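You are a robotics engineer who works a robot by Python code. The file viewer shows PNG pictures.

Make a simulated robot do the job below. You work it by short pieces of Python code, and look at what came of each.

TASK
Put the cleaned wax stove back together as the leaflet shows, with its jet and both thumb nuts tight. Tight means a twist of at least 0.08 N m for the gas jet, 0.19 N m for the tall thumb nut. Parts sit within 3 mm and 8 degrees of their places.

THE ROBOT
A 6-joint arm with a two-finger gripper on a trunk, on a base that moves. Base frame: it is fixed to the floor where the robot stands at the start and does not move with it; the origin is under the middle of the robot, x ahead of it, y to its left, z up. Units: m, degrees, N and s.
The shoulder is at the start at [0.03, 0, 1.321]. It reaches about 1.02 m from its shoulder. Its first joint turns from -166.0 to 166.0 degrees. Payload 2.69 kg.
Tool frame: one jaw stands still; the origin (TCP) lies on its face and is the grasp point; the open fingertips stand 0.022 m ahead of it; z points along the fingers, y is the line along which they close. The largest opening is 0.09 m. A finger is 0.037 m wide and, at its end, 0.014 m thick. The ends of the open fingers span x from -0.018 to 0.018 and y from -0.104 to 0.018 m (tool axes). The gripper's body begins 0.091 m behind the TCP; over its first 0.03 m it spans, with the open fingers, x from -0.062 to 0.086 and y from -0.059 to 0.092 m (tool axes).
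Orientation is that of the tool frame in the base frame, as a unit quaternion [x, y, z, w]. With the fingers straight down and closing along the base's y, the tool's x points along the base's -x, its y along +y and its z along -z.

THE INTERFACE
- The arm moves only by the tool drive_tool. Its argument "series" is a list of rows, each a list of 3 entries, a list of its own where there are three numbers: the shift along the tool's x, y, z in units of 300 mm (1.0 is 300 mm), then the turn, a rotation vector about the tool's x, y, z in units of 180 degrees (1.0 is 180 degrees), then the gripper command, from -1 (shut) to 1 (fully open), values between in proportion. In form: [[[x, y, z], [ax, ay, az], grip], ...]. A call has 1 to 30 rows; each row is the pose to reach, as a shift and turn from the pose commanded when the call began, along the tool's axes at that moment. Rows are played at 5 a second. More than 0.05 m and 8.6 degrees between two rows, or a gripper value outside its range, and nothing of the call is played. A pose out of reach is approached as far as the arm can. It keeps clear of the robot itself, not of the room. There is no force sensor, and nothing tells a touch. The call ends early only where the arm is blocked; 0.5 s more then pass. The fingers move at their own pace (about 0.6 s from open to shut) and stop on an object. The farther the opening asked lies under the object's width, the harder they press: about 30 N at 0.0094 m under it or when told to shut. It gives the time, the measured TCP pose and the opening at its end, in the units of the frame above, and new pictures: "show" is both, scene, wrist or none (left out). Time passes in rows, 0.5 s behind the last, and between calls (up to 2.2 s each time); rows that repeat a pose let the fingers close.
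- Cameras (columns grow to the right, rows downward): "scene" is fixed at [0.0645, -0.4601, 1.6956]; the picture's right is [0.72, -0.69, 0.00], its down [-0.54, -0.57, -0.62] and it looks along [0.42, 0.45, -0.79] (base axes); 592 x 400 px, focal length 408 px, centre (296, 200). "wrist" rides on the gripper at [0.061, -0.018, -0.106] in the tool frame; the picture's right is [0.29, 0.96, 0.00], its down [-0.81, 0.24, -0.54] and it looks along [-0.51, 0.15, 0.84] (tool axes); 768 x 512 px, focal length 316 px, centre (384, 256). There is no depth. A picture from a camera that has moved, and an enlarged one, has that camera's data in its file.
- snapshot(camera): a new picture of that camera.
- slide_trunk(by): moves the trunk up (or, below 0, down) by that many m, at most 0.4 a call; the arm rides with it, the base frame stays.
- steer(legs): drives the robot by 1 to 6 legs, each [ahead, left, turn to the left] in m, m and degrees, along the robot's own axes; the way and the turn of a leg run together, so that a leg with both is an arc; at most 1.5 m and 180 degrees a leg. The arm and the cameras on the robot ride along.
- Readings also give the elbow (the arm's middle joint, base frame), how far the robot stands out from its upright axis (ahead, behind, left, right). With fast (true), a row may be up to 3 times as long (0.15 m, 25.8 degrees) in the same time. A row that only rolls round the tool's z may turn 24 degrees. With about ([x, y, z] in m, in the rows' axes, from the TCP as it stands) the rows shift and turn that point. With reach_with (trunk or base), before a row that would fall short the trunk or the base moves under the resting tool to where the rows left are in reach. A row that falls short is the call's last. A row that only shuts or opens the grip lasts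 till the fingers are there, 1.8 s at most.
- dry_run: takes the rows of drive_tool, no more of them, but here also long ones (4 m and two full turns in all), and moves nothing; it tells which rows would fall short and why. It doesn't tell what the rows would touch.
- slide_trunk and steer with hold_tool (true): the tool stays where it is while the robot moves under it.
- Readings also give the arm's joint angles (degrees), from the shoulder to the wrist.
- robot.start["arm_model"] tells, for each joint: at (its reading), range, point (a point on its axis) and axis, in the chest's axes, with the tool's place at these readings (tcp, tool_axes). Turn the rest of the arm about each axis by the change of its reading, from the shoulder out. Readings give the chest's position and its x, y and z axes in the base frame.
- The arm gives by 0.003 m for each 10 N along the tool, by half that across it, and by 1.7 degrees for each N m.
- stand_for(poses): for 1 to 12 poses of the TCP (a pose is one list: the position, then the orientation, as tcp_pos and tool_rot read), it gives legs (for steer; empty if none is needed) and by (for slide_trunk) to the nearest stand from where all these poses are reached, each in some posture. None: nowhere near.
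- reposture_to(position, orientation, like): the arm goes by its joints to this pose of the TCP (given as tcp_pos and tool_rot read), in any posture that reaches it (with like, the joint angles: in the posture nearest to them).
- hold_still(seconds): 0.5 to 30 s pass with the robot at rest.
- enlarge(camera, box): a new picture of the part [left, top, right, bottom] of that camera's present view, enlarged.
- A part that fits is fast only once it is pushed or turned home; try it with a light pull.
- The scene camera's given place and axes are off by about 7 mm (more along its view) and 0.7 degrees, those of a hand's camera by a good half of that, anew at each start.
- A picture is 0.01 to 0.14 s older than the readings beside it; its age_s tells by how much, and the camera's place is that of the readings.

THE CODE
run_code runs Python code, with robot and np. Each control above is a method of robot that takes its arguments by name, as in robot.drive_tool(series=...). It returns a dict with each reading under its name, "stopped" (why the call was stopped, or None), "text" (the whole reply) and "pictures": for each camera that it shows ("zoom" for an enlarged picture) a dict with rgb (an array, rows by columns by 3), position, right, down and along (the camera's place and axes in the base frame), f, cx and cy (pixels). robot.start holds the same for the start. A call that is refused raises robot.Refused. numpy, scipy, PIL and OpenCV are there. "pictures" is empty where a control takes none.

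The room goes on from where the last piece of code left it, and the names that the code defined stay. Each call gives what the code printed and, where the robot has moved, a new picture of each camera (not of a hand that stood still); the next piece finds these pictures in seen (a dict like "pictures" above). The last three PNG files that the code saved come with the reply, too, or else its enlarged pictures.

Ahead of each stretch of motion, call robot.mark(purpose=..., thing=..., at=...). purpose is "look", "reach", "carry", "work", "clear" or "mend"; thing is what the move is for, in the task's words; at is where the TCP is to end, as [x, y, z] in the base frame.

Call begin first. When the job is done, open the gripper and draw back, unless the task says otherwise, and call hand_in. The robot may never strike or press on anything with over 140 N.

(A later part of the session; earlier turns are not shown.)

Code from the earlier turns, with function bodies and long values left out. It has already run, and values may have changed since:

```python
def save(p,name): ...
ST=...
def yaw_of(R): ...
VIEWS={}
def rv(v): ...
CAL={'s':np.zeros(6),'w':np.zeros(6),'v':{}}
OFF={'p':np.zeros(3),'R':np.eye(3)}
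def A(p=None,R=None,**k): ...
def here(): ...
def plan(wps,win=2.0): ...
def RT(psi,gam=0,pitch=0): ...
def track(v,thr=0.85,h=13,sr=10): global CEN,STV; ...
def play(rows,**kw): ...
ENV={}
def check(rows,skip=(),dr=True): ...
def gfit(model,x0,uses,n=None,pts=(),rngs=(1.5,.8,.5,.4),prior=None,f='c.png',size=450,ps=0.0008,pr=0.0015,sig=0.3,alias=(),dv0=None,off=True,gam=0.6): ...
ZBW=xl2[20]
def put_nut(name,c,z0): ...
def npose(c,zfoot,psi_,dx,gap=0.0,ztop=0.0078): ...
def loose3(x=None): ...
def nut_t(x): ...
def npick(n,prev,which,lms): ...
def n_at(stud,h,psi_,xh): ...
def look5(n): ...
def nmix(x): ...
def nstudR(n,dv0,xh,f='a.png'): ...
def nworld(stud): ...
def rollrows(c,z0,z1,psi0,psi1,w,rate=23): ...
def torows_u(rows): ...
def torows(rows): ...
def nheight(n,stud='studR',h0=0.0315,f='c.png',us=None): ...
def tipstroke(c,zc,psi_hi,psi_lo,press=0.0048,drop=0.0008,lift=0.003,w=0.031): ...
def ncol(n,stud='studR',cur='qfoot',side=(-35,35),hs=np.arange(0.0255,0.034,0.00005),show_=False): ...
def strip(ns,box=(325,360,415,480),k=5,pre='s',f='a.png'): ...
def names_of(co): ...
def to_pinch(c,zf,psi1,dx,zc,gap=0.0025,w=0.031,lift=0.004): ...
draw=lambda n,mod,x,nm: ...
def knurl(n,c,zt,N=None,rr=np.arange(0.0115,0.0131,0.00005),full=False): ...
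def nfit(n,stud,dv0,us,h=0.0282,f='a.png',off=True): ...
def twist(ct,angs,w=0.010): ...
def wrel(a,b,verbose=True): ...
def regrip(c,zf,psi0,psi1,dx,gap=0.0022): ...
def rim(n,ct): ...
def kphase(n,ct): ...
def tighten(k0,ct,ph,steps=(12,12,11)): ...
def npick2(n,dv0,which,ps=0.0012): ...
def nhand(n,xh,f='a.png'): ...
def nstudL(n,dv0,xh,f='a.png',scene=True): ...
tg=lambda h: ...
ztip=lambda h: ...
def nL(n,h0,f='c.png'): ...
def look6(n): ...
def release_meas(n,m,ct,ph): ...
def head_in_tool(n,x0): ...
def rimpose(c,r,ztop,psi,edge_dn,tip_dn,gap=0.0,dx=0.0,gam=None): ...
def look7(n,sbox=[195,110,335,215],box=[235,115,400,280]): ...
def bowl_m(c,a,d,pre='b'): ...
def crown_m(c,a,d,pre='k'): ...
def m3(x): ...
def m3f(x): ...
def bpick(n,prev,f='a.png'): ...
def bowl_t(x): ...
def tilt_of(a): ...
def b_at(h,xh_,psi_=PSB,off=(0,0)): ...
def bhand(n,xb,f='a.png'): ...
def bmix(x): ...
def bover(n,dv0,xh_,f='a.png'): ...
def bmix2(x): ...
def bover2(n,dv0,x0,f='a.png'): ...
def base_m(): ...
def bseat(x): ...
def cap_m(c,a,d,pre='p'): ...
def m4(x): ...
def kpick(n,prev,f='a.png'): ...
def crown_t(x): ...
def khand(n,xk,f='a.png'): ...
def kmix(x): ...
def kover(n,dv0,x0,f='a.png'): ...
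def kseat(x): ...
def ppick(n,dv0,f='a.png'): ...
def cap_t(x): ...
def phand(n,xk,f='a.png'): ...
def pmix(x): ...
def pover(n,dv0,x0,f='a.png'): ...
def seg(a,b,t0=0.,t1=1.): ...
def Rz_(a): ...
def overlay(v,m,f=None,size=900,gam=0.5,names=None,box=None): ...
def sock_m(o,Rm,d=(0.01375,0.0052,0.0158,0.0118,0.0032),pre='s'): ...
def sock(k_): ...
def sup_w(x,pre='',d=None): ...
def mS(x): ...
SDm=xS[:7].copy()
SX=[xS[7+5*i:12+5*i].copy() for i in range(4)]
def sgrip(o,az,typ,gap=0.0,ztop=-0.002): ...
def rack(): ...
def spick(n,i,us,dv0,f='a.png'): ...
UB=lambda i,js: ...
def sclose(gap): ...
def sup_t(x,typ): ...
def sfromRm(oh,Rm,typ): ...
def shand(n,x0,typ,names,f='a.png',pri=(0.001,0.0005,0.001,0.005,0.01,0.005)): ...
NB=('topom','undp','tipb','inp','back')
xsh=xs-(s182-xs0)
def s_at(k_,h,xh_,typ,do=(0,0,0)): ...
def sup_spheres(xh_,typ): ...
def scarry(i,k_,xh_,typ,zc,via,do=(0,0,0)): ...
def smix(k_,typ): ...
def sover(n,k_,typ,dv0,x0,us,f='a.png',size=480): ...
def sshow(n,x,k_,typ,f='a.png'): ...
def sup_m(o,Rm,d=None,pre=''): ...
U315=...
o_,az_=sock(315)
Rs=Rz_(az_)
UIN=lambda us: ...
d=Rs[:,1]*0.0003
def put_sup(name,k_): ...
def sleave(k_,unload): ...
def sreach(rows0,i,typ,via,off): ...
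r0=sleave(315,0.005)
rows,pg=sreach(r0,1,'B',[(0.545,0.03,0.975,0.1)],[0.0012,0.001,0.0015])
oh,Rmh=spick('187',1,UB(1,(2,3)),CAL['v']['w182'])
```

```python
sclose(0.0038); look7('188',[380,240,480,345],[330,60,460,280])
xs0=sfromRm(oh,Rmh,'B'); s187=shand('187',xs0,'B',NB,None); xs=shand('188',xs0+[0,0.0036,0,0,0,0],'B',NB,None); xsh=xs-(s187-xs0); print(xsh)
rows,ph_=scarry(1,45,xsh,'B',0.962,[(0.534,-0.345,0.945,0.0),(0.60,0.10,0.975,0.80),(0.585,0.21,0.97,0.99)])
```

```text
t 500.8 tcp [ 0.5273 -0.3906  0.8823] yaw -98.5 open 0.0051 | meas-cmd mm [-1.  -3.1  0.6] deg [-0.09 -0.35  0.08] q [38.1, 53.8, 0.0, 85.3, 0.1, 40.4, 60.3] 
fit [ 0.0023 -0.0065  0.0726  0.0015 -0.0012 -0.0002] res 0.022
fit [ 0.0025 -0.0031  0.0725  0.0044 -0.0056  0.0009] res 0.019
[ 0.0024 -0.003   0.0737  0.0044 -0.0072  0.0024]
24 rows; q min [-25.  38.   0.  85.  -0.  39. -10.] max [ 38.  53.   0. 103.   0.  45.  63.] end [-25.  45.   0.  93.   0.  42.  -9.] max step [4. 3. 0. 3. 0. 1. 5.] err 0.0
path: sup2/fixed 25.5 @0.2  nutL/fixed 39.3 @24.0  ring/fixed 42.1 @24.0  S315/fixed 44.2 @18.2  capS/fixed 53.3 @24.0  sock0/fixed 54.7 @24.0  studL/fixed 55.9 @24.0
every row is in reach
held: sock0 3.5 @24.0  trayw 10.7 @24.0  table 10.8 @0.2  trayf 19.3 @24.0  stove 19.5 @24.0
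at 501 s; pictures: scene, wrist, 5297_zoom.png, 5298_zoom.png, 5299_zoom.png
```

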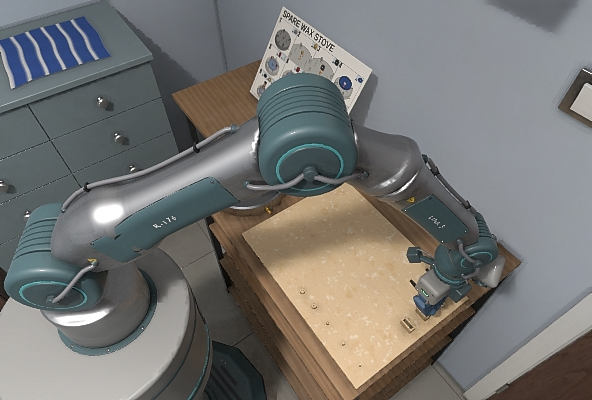

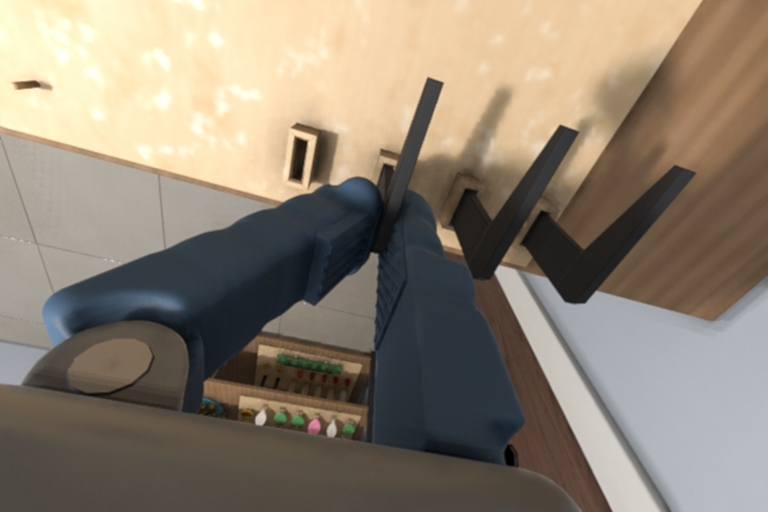

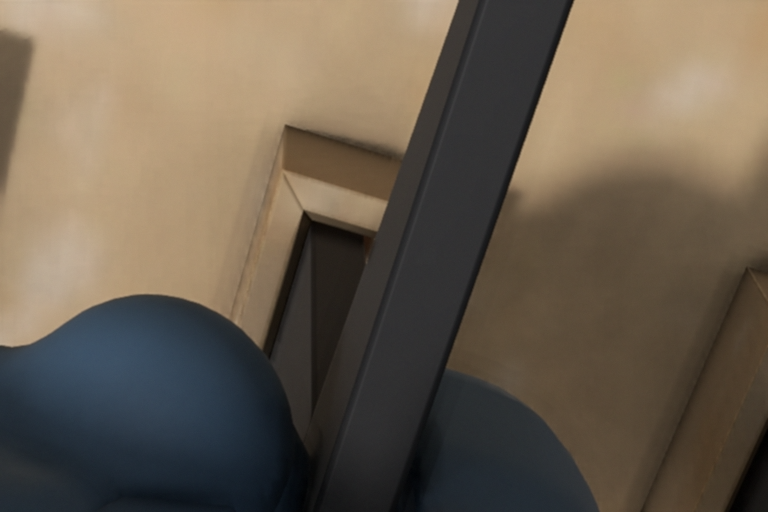

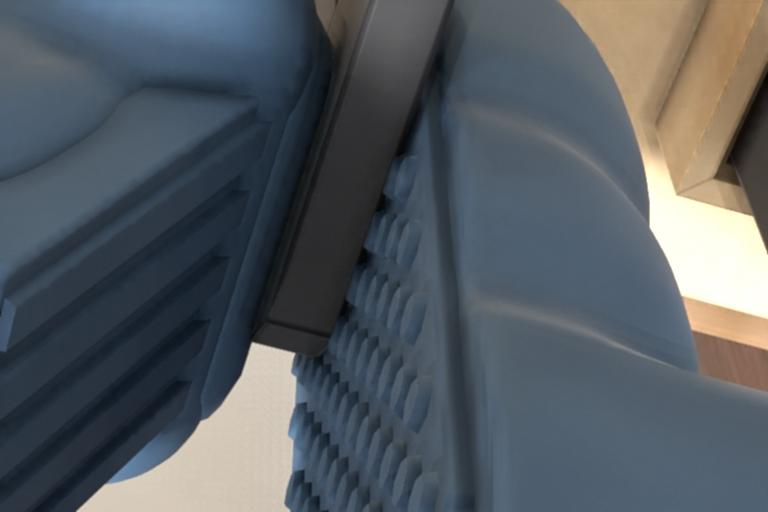

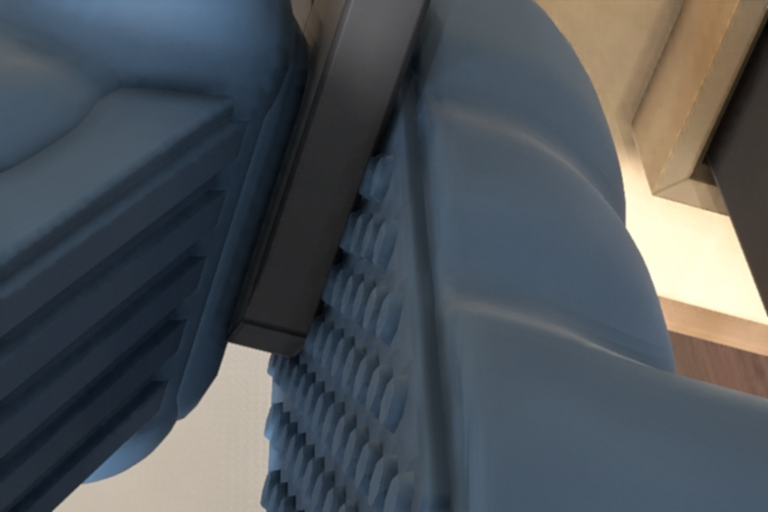

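```python
robot.mark(purpose='carry',thing='second pot support',at=[float(v) for v in ph_-[0,0,0.0195]])
play(rows); look7('189',box=[330,60,460,280]); track('s189'); save(VIEWS['s189'],'b.png')
U45=[('w','shtop',(-60,60)),('w','Lht',(0,359)),('w','ttop',(-70,-20)),('w','ttop',(20,70)),('z','sltp'),('z','setp'),('z','svpp'),('z','svpm'),('tz','htopom'),('tz','hundp'),('tz','htipb'),('tz','hinlp'),('tz','hinlm')]
x5,e,rr=sover('189',45,'B',[0,0.001,0,0,0,0],np.r_[xsh,0,0],U45,f='c.png',size=600); sshow('189',x5,45,'B')
```

```text
t 506.7 tcp [0.5696 0.2447 0.9379] yaw 33.1 open 0.0051 | meas-cmd mm [-0.2 -0.6  2.5] deg [-0.04 -0.02 -0.01] q [-24.3, 44.7, 0.0, 94.1, 0.3, 41.5, -9.1] 
stove shift mm [ -9.77 -21.58] turn deg -3.77 17 feat, res 0.27
fit [ 0.0024 -0.0033  0.0736  0.0089 -0.0064  0.0029 -0.0001 -0.0001] res 0.054 dv [-0.78  0.39  0.2 ] [ 0.06 -0.06 -0.04]
OFF [-0.81 -0.5   2.47] [ 0.08 -0.13  0.01]
foot in socket frame (in, across, up) [ 0.88 -0.06 21.7 ] turn [ 0.19  0.01 -0.21]
at 507 s; pictures: scene, wrist, b.png, c.png, a.png
```

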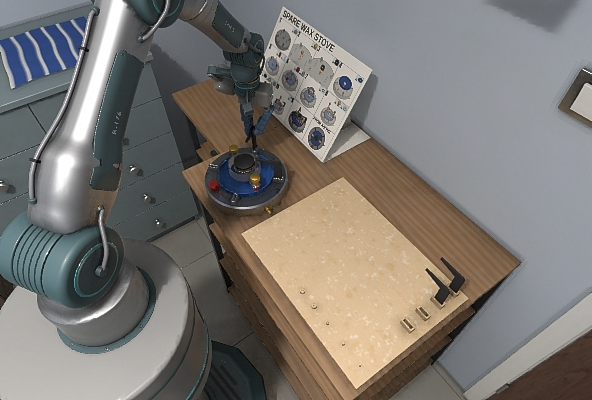

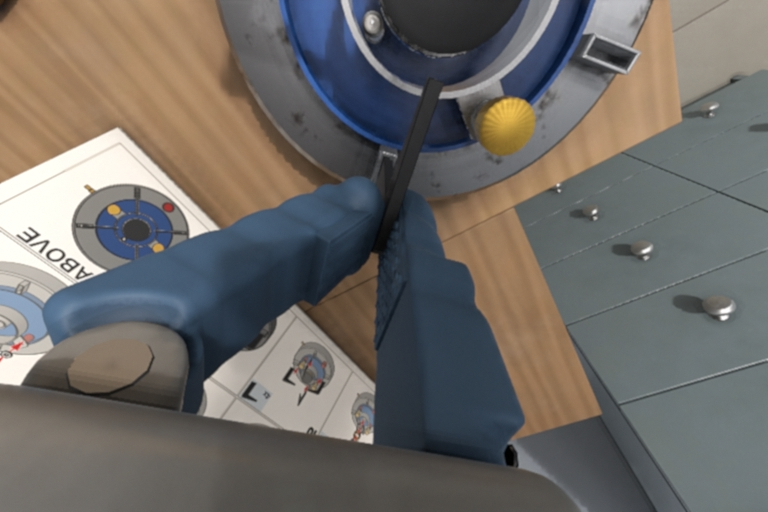

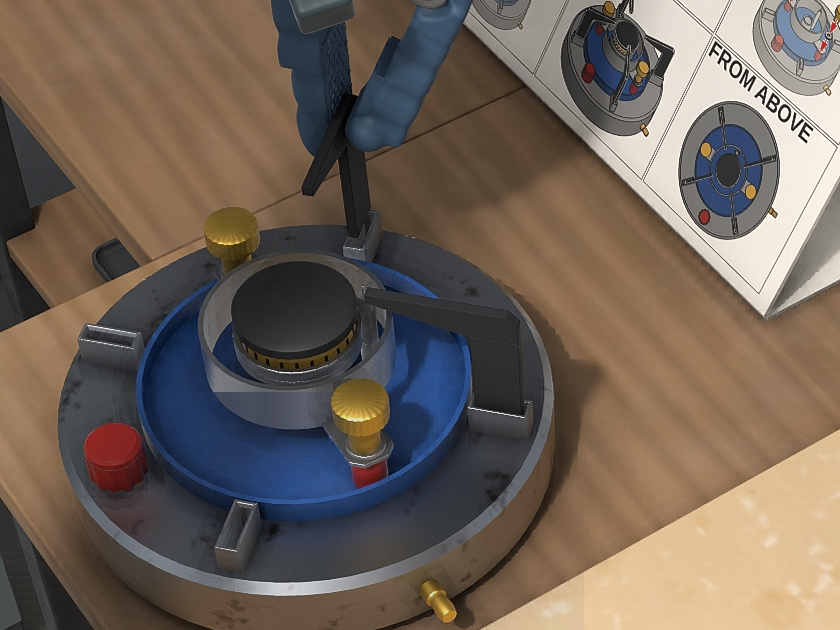

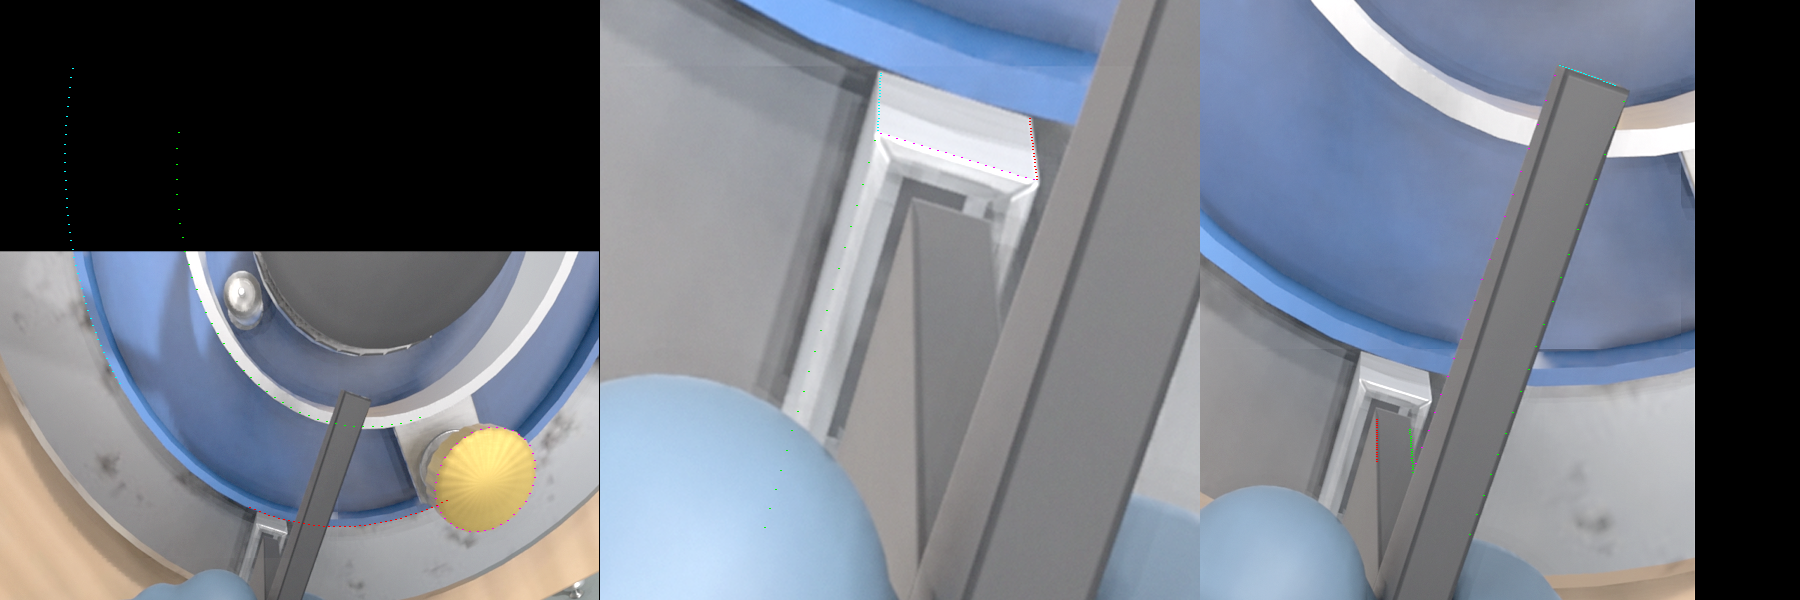

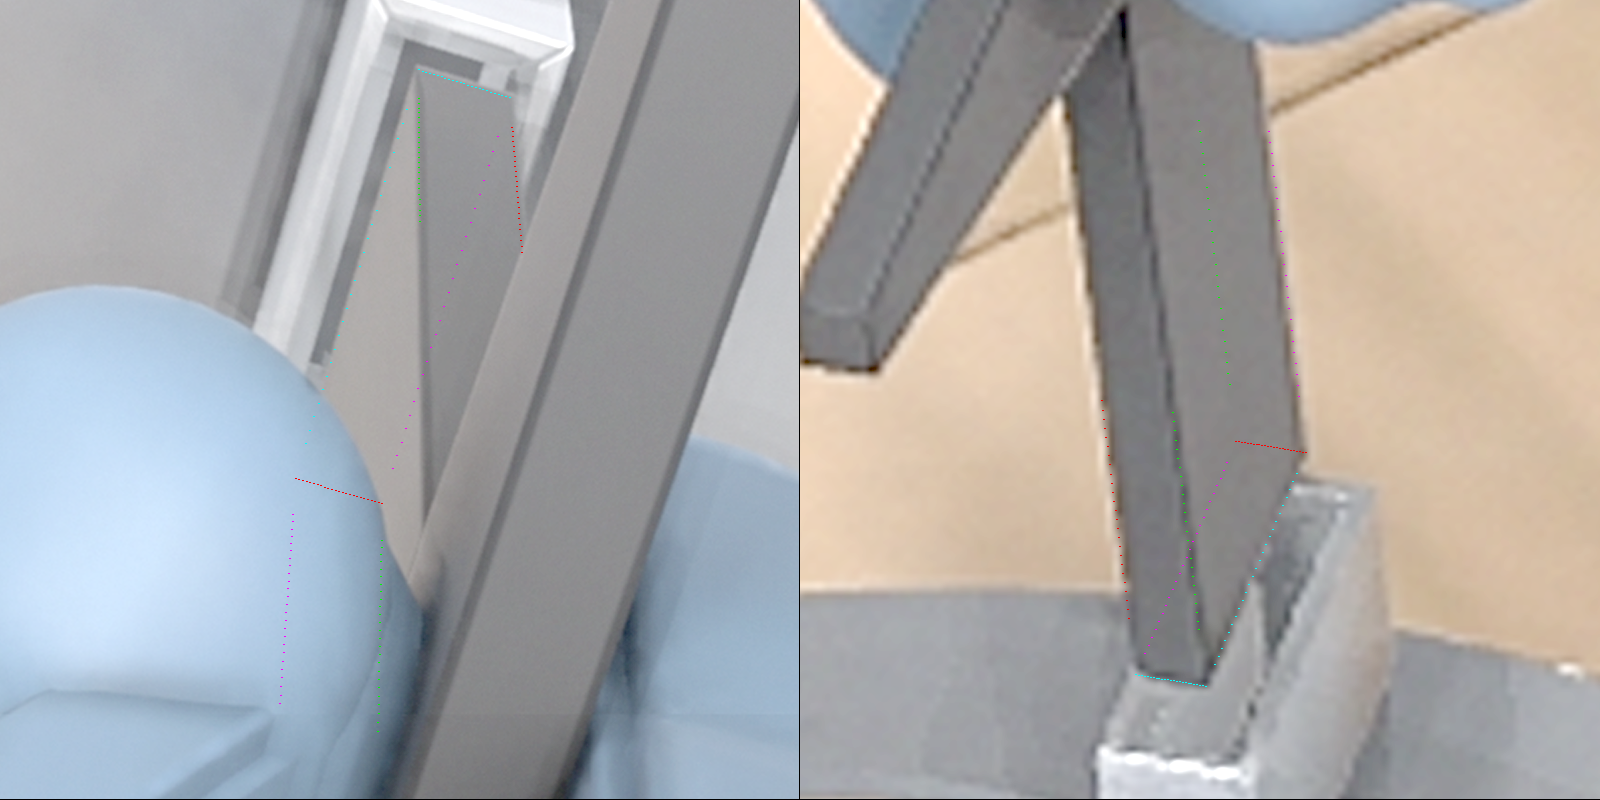

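```python
def sinsert(k0,k_,typ,e,xh_,us,prev):
    o_,az_=sock(k_); Rs=Rz_(az_); d=-Rs@np.r_[e[:2],0]; h=e[2]-0.0095
    play([(ST['p']+d-[0,0,dz],ST['R'],0.0) for dz in (0.002,0.5*h+0.001,h)]); n=str(k0); look7(n,box=ZBOX[typ]); track('s'+n)
    x,e,rr=sover(n,k_,typ,CAL['v']['w'+prev],np.r_[xh_,0,0],UIN(us),f=None)
    if e[2]>0.0125 or np.abs(x[:3]-xh_[:3]).max()>0.001: print('CAUGHT'); return False
    h=e[2]+0.005; play([(ST['p']-[0,0,dz],ST['R'],0.0) for dz in (0.005,0.01,h)]); n2=str(k0+1); look7(n2,box=ZBOX[typ]); track('s'+n2)
    x,e,rr=sover(n2,k_,typ,CAL['v']['w'+n],np.r_[xh_,0,0],UIN(us),f='a.png',size=500); save(VIEWS['s'+n2],'b.png'); return e
ZBOX={'B':[330,60,460,280],'A':[300,130,430,370]}
xsh=x5[:6].copy(); e=sinsert(190,45,'B',e,xsh,U45,'189')
```

```text
t 507.6 tcp [0.57   0.2449 0.9247] yaw 33.0 open 0.0051 | meas-cmd mm [-0.6 -0.8  1.5] deg [ 0.14 -0.21 -0.12] q [-24.3, 45.9, 0.0, 94.1, 0.3, 40.2, -9.1] 
stove shift mm [ -9.78 -21.56] turn deg -3.77 17 feat, res 0.21
fit [ 0.0025 -0.0034  0.0735  0.0111 -0.006   0.0024 -0.0004  0.0001] res 0.045 dv [-0.6   0.09  0.85] [ 0.06 -0.08 -0.01]
OFF [-0.87 -0.72  2.  ] [ 0.19 -0.25 -0.06]
foot in socket frame (in, across, up) [ 0.29 -0.    9.1 ] turn [ 0.29  0.14 -0.25]
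t 508.4 tcp [0.5698 0.2427 0.917 ] yaw 33.1 open 0.0051 | meas-cmd mm [-0.8 -3.   7.9] deg [ 0.2  -0.43  0.03] q [-24.3, 46.9, 0.0, 93.9, 0.1, 39.3, -8.9] 
stove shift mm [ -9.79 -21.57] turn deg -3.77 16 feat, res 0.20
fit [ 0.0025 -0.0034  0.0735  0.011  -0.006   0.0026 -0.0004  0.    ] res 0.042 dv [-1.14  1.45  0.28] [ 0.07 -0.07 -0.05]
OFF [-1.15 -0.65  8.15] [ 0.17 -0.45 -0.  ]
foot in socket frame (in, across, up) [0.29 0.04 1.15] turn [ 0.42  0.3  -0.21]
at 508 s; pictures: scene, wrist, a.png, b.png
```

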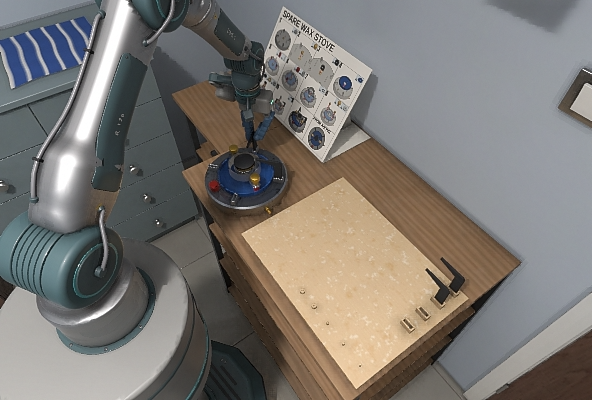

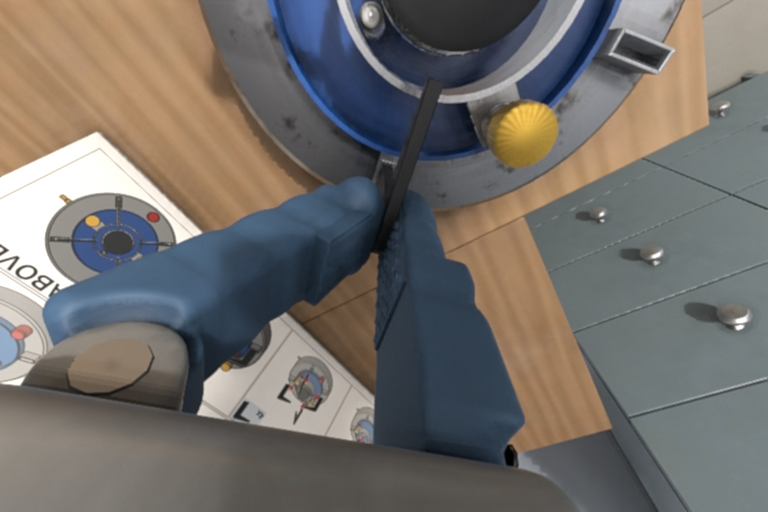

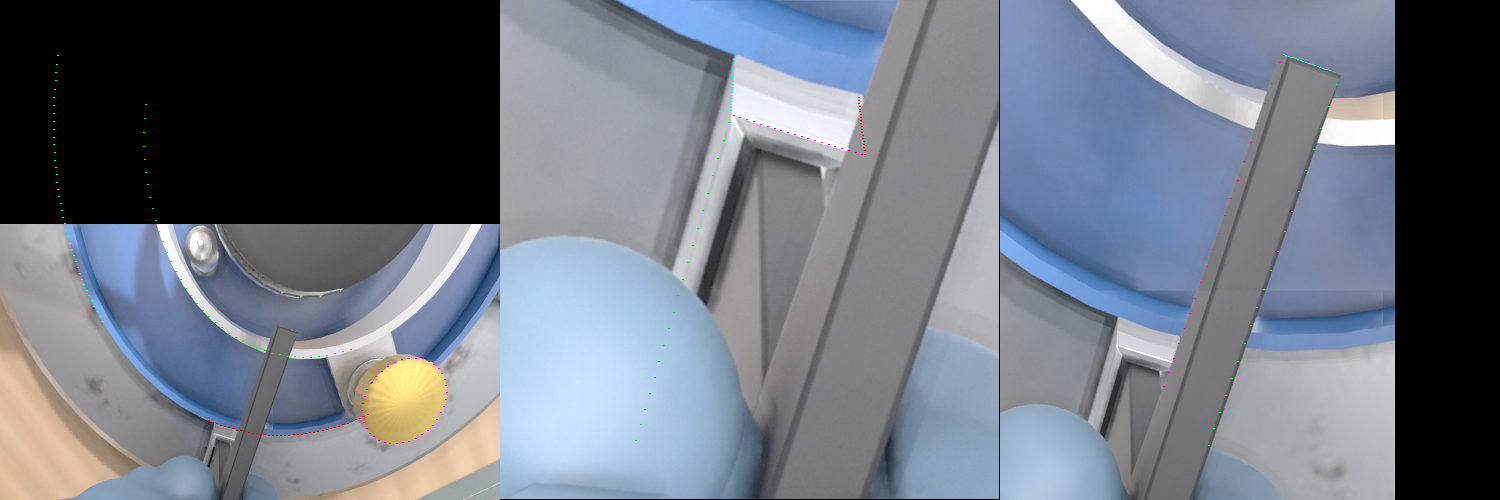

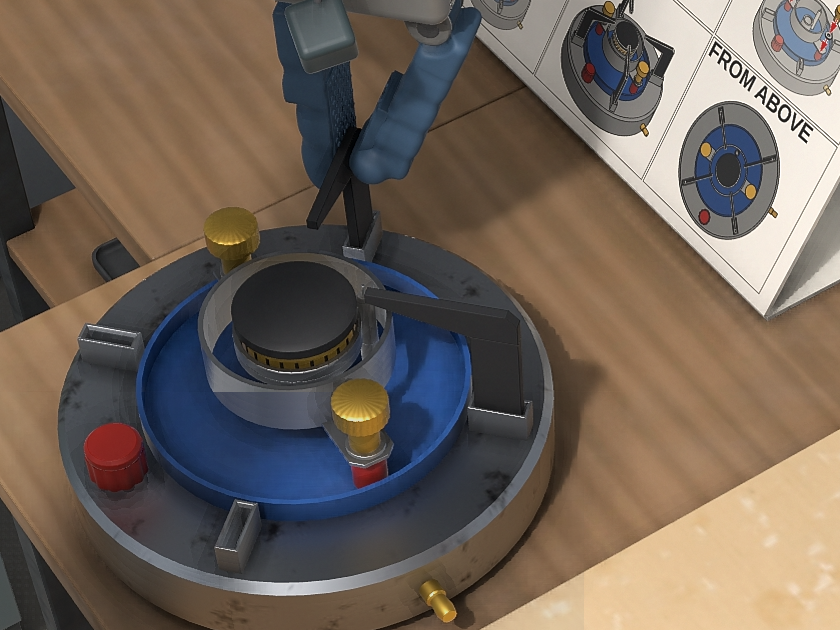

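```python
def sfree(v,k_,names,f=None,x0=np.zeros(6),lat=0.0003):
    def mod(x):
        o_,az_=sock(k_); Rs=Rz_(az_); return sup_m(o_+Rs@x[:3],Rs@rv(x[3:]))
    return gfit(mod,x0,[(vv,nm,'R') for vv in np.atleast_1d(v) for nm in names],None,rngs=(1.5,1.,.6,.4),f=f,size=800,prior=lambda x:x/np.array([0.0005,lat,0.003,0.003,0.02,0.005]))
for v in ('s189','s191'): sfree(v,315,('topm','undp','outm','tipp','topp'),'a.png')
```

```text
fit [ 0.0003  0.      0.0001 -0.0003  0.0027 -0.0005] res 0.055
fit [ 0.0003  0.      0.0002 -0.0003  0.0031 -0.0002] res 0.058
at 508 s; pictures: a.png
```

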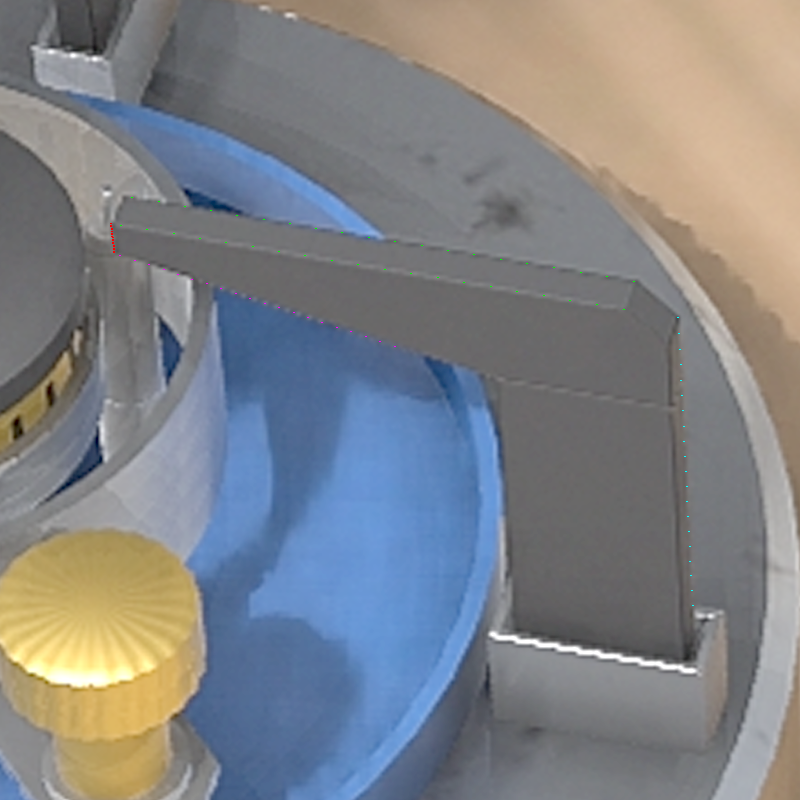

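```python
r0=sleave(45,0.0058); rows,pg=sreach(r0,3,'A',[(0.59,0.08,0.975,0.25)],[0.0012,0.0008,0.002])
robot.mark(purpose='clear',thing='second pot support',at=[0.568,0.247,0.968]); play(r0+rows[:2])
robot.mark(purpose='reach',thing='third pot support',at=[float(v) for v in pg]); play(rows[2:])
look7('192',[380,240,480,345],ZBOX['A']); save(VIEWS['z192'],'b.png'); overlay('w192',{k_:v for k_,v in rack().items() if k_[0] in '23'},'a.png',1000)
```

```text
25 rows; q min [ -25.   38.    0.   63.   -0.   40. -115.] max [ 34.  64.   0. 100.   0.  56.  -9.] end [  34.   64.    0.   63.   -0.   53. -115.] max step [4. 3. 0. 6. 0. 3. 8.] err 0.0
path: S45/edge -5.0 @0.2  sup3/fixed 3.3 @23.2  sup2/fixed 21.3 @25.0  sock0/fixed 30.3 @0.2  nutL/fixed 33.3 @4.0  trayw/fixed 35.1 @0.2  ring/tip 37.1 @0.2
every row is in reach
t 510.3 tcp [0.5674 0.2474 0.9462] yaw 33.1 open 0.0161 | meas-cmd mm [-1.3 -1.2  1.1] deg [ 0.06 -0.35  0.03] q [-24.7, 43.7, 0.0, 94.3, 0.1, 42.2, -8.5] 
t 515.2 tcp [ 0.614  -0.3969  0.8829] yaw 81.4 open 0.0161 | meas-cmd mm [-1.2 -2.6  1.7] deg [ 0.17 -0.13 -0.1 ] q [34.2, 63.0, 0.0, 64.5, 0.1, 52.1, -115.6]
at 515 s; pictures: scene, wrist, b.png, a.png
```

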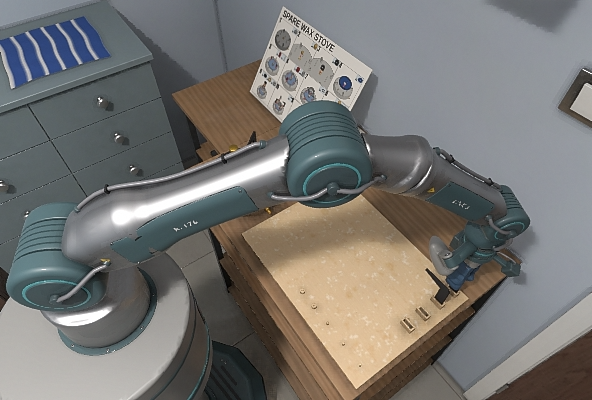

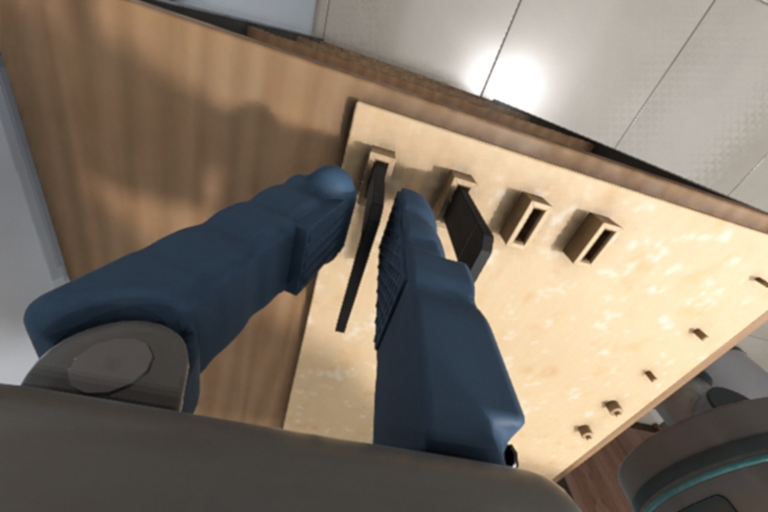

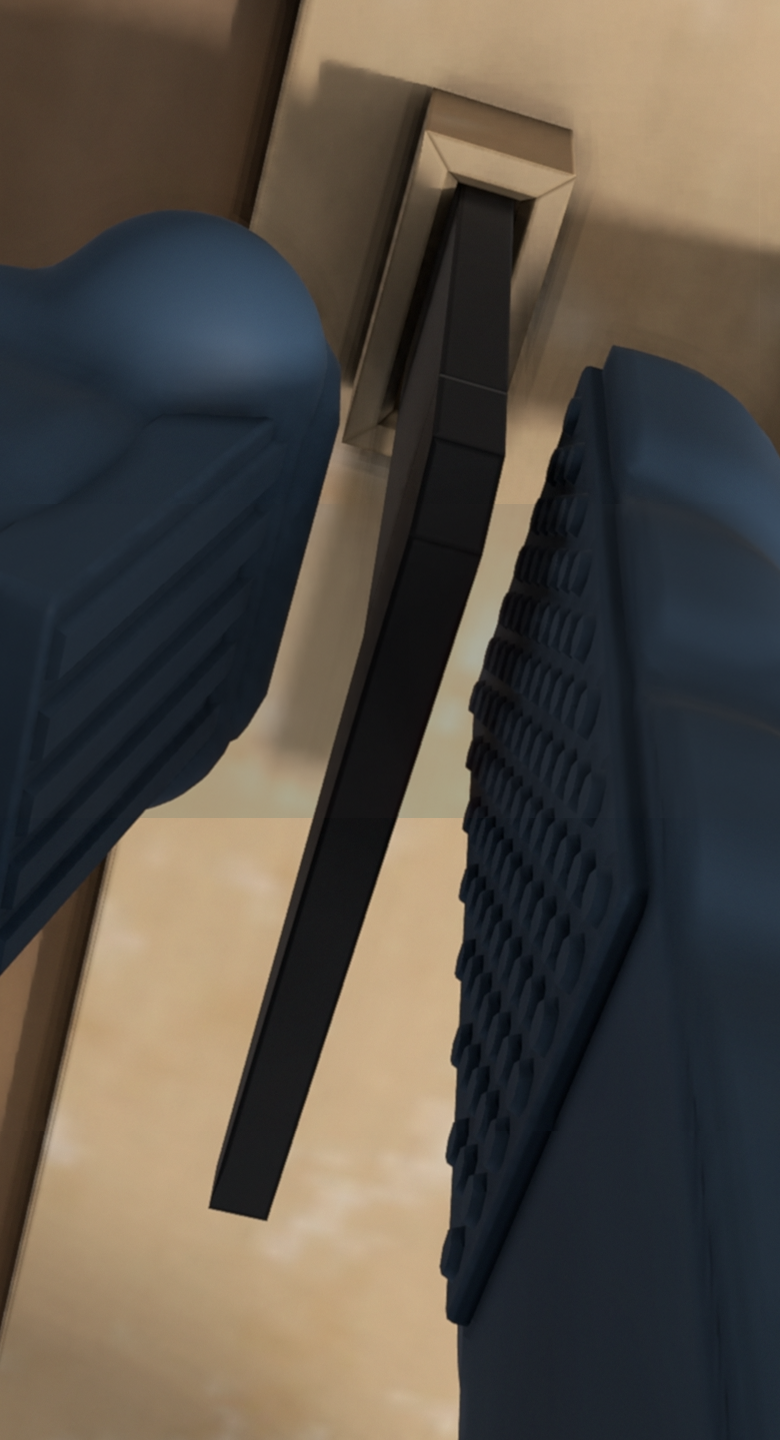

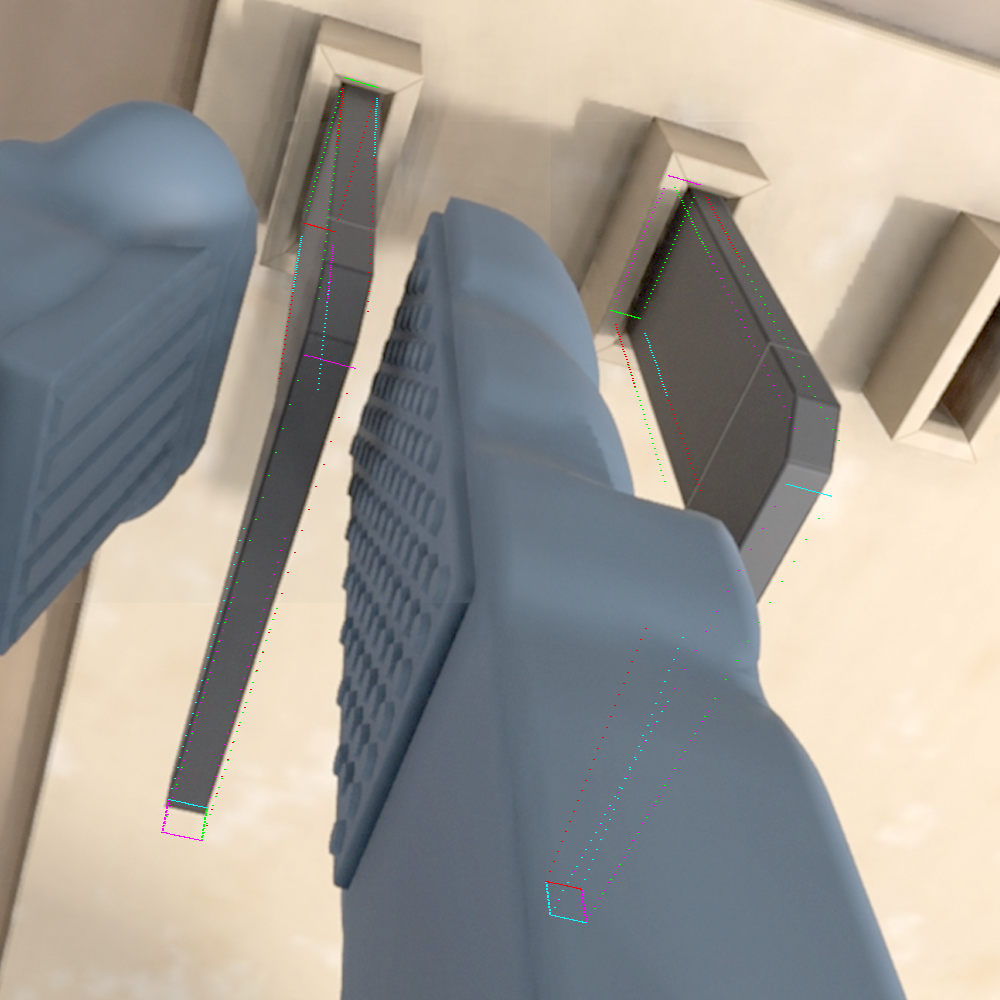

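```python
UA=lambda i,js:[('z','%d%s'%(i,k_)) for k_ in ('topop','undm','tipt','outp','outm','back')]+[('w','%d%s'%(j,k_)) for j in js for k_ in ('outp','inm','back')]
oh,Rmh=spick('192',3,UA(3,(2,)),[0.0015,0.002,0.0003,0,0,0])
```

```text
fit [0.] res 0.050 dv [-0.1   2.64 -0.42] [ 0.05 -0.06  0.08]
OFF [-0.31  0.18  1.01] [ 0.14 -0.18 -0.1 ]
top over leg in tool [ 2.99 -7.96 -2.97] normal in tool [ 0.0027  1.     -0.0051]
at 515 s; pictures: a.png
```

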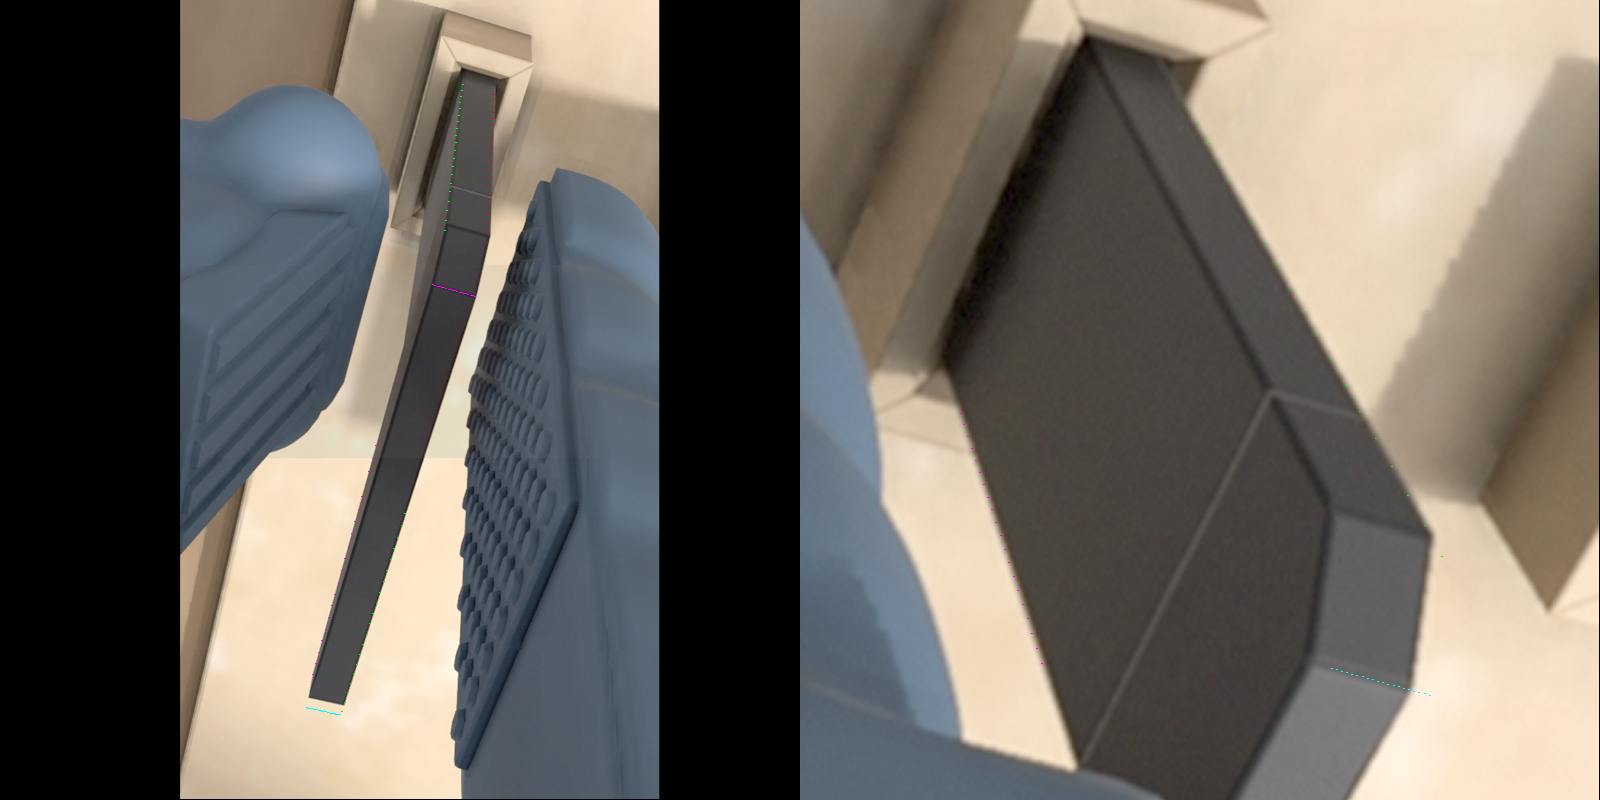

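```python
def rackc(x):
    m={}; d=SDm.copy(); d[6]=x[0]
    for i in range(4): m.update(sup_w(SX[i],str(i),d))
    return m
us=[(('z192' if u[0]=='z' else 'w192'),u[1],'R') for u in UA(3,(2,))]
xc=gfit(rackc,[0.006],us,'192',dv0=[0,0.002,0.001,0,0,0],alias=['z192'],rngs=(2,1.2,.8,.5,.4),f=None,ps=0.002,pr=0.002); SDm[6]=xc[0]
oh,Rmh=spick('192',3,UA(3,(2,)),CAL['v']['w192'])
```

```text
fit [0.0051] res 0.026 dv [-0.02  2.62  1.54] [0.   0.02 0.01]
OFF [-0.22  0.17  2.97] [ 0.09 -0.1  -0.17]
fit [0.] res 0.025 dv [-0.02  2.62  1.54] [0.   0.02 0.01]
OFF [-0.22  0.17  2.97] [ 0.09 -0.1  -0.17]
top over leg in tool [ 2.98 -7.87 -1.03] normal in tool [ 0.0039  1.     -0.0038]
at 515 s; pictures: a.png
```

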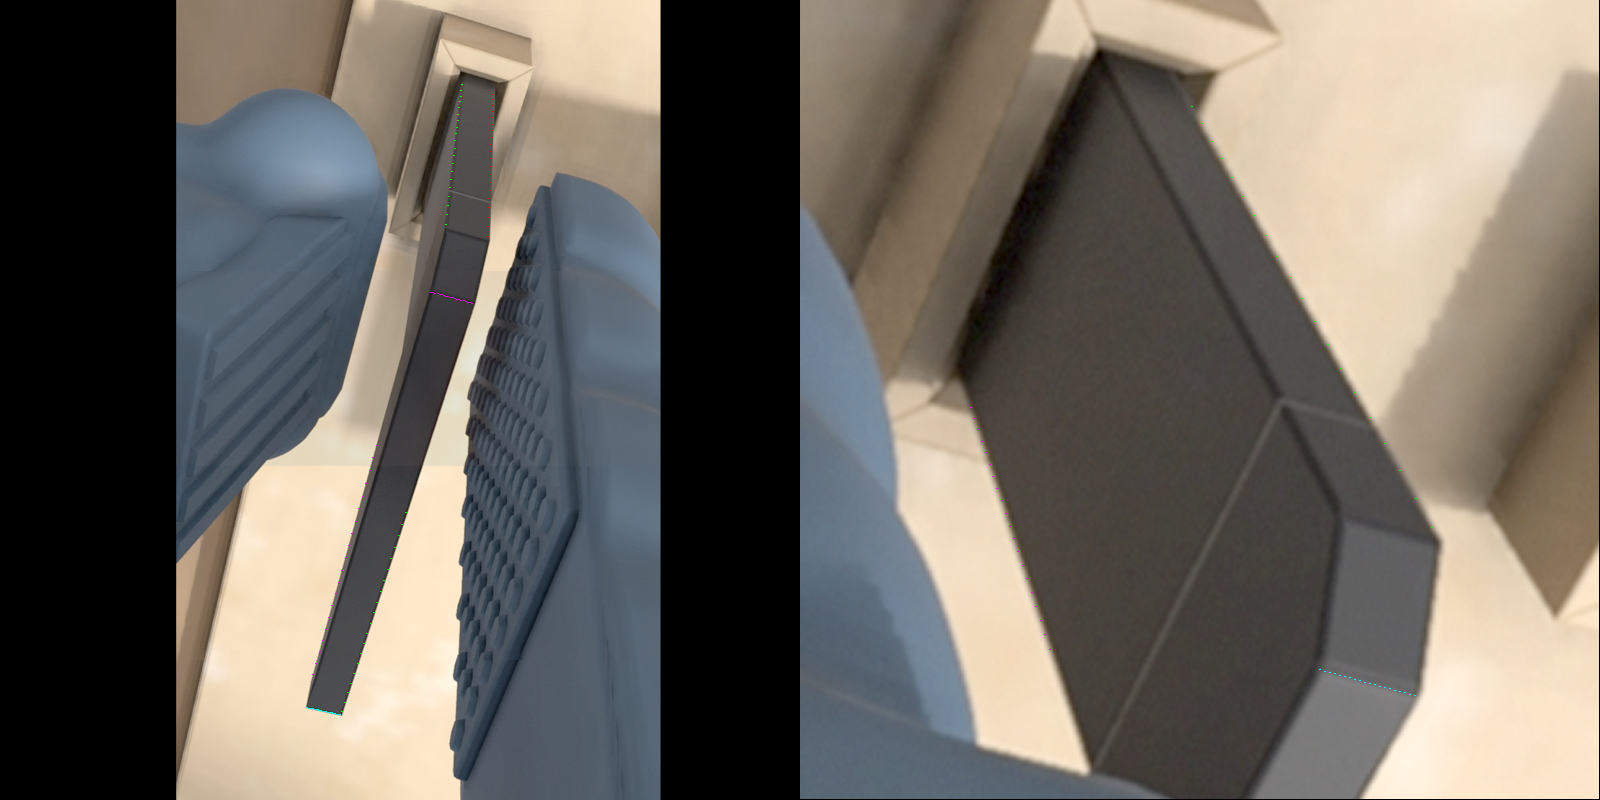

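```python
sclose(0.0052); look7('193',[380,240,480,345],ZBOX['A'])
NA=('topop','undm','tipt','outp','outm','back')
xs0=sfromRm(oh,Rmh,'A'); s192=shand('192',xs0,'A',NA,None); xs=shand('193',xs0+[0,0.005,0,0,0,0],'A',NA,'a.png'); xsh=xs-(s192-xs0); print(xsh)
rows,ph_=scarry(3,225,xsh,'A',0.96,[(0.628,-0.28,0.955,0.05),(0.44,0.03,0.968,0.9)])
```

```text
t 516.5 tcp [ 0.6189 -0.3974  0.8828] yaw 81.2 open 0.0055 | meas-cmd mm [-1.4 -2.3  1.6] deg [ 0.27  0.11 -0.26] q [34.0, 64.1, 0.0, 62.2, 0.0, 53.7, -115.3] 
fit [ 0.0036 -0.0077  0.0742 -0.0022  0.0039 -0.0044] res 0.071
fit [ 0.0029 -0.0026  0.0741 -0.0005  0.003  -0.0066] res 0.042
[ 0.0025 -0.0024  0.0745 -0.0021  0.0012 -0.0061]
19 rows; q min [ -21.   24.    0.   63.   -0.   22. -115.] max [ 34.  64.   0. 130.  -0.  55. -11.] end [-21.  29.   0. 130.  -0.  22. -11.] max step [ 6.  4.  0.  8.  0.  4. 10.] err 0.0
path: sup2/fixed 25.6 @0.2  ring/fixed 38.1 @19.0  nutR/bump 40.5 @19.0  capS/fixed 47.2 @19.0  crownS/fixed 51.7 @19.0  bowlS/fixed 52.4 @19.0  sock2/fixed 55.5 @19.0
every row is in reach
held: sock2 3.5 @19.0  table 9.6 @0.2  trayw 10.7 @19.0  trayf 19.3 @19.0  stove 19.5 @19.0
at 517 s; pictures: scene, wrist, a.png
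```

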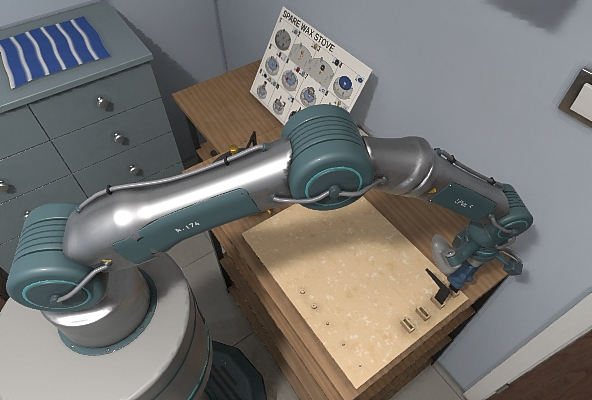

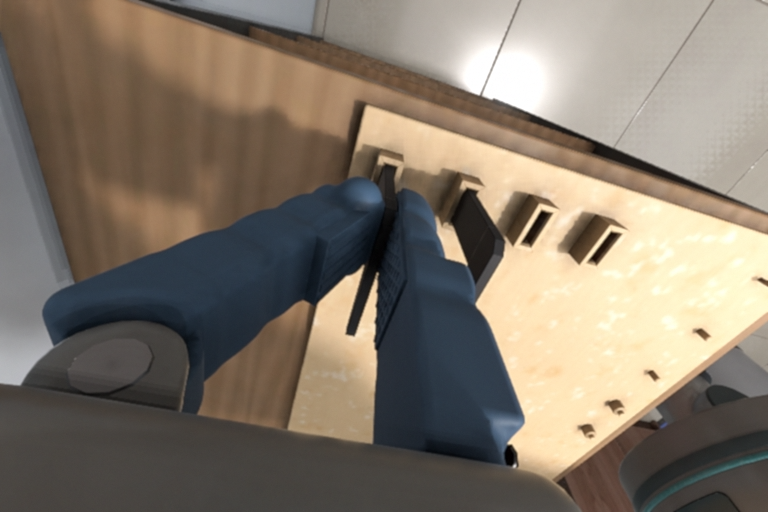

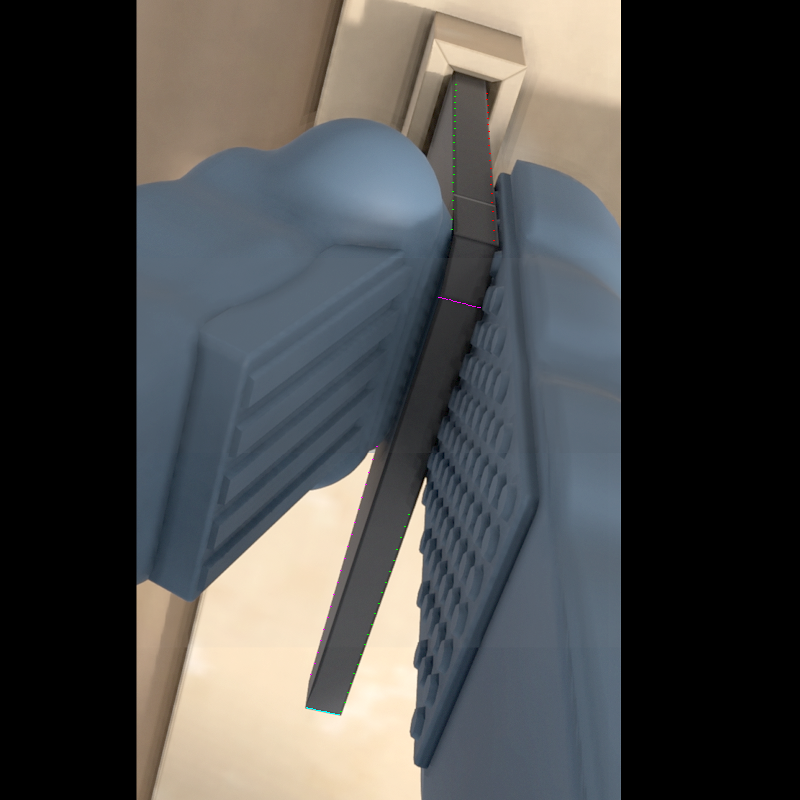

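```python
robot.mark(purpose='carry',thing='third pot support',at=[float(v) for v in ph_-[0,0,0.0195]])
play(rows); look7('194',box=ZBOX['A']); track('s194'); save(VIEWS['s194'],'b.png'); save(VIEWS['z194'],'c.png')
m=smix(225,'A')(np.r_[xsh,0,0]); CAL['v']['w194']=CAL['v']['z194']=np.array([0,0.001,0,0,0,0]); overlay('w194',m,'a.png',1000,names=['shtop','Rht','ttop','r1','pt','sltp','sltm','setm'],box=[500,200,1700,1400])
```

```text
t 521.5 tcp [0.4111 0.142  0.9383] yaw 33.1 open 0.0055 | meas-cmd mm [-1.3 -0.4  2.1] deg [-0.11  0.19  0.38] q [-20.3, 28.6, 0.0, 129.7, 0.1, 21.8, -12.8] 
stove shift mm [ -9.53 -21.56] turn deg -3.82 13 feat, res 0.30
at 521 s; pictures: scene, wrist, b.png, c.png, a.png
```

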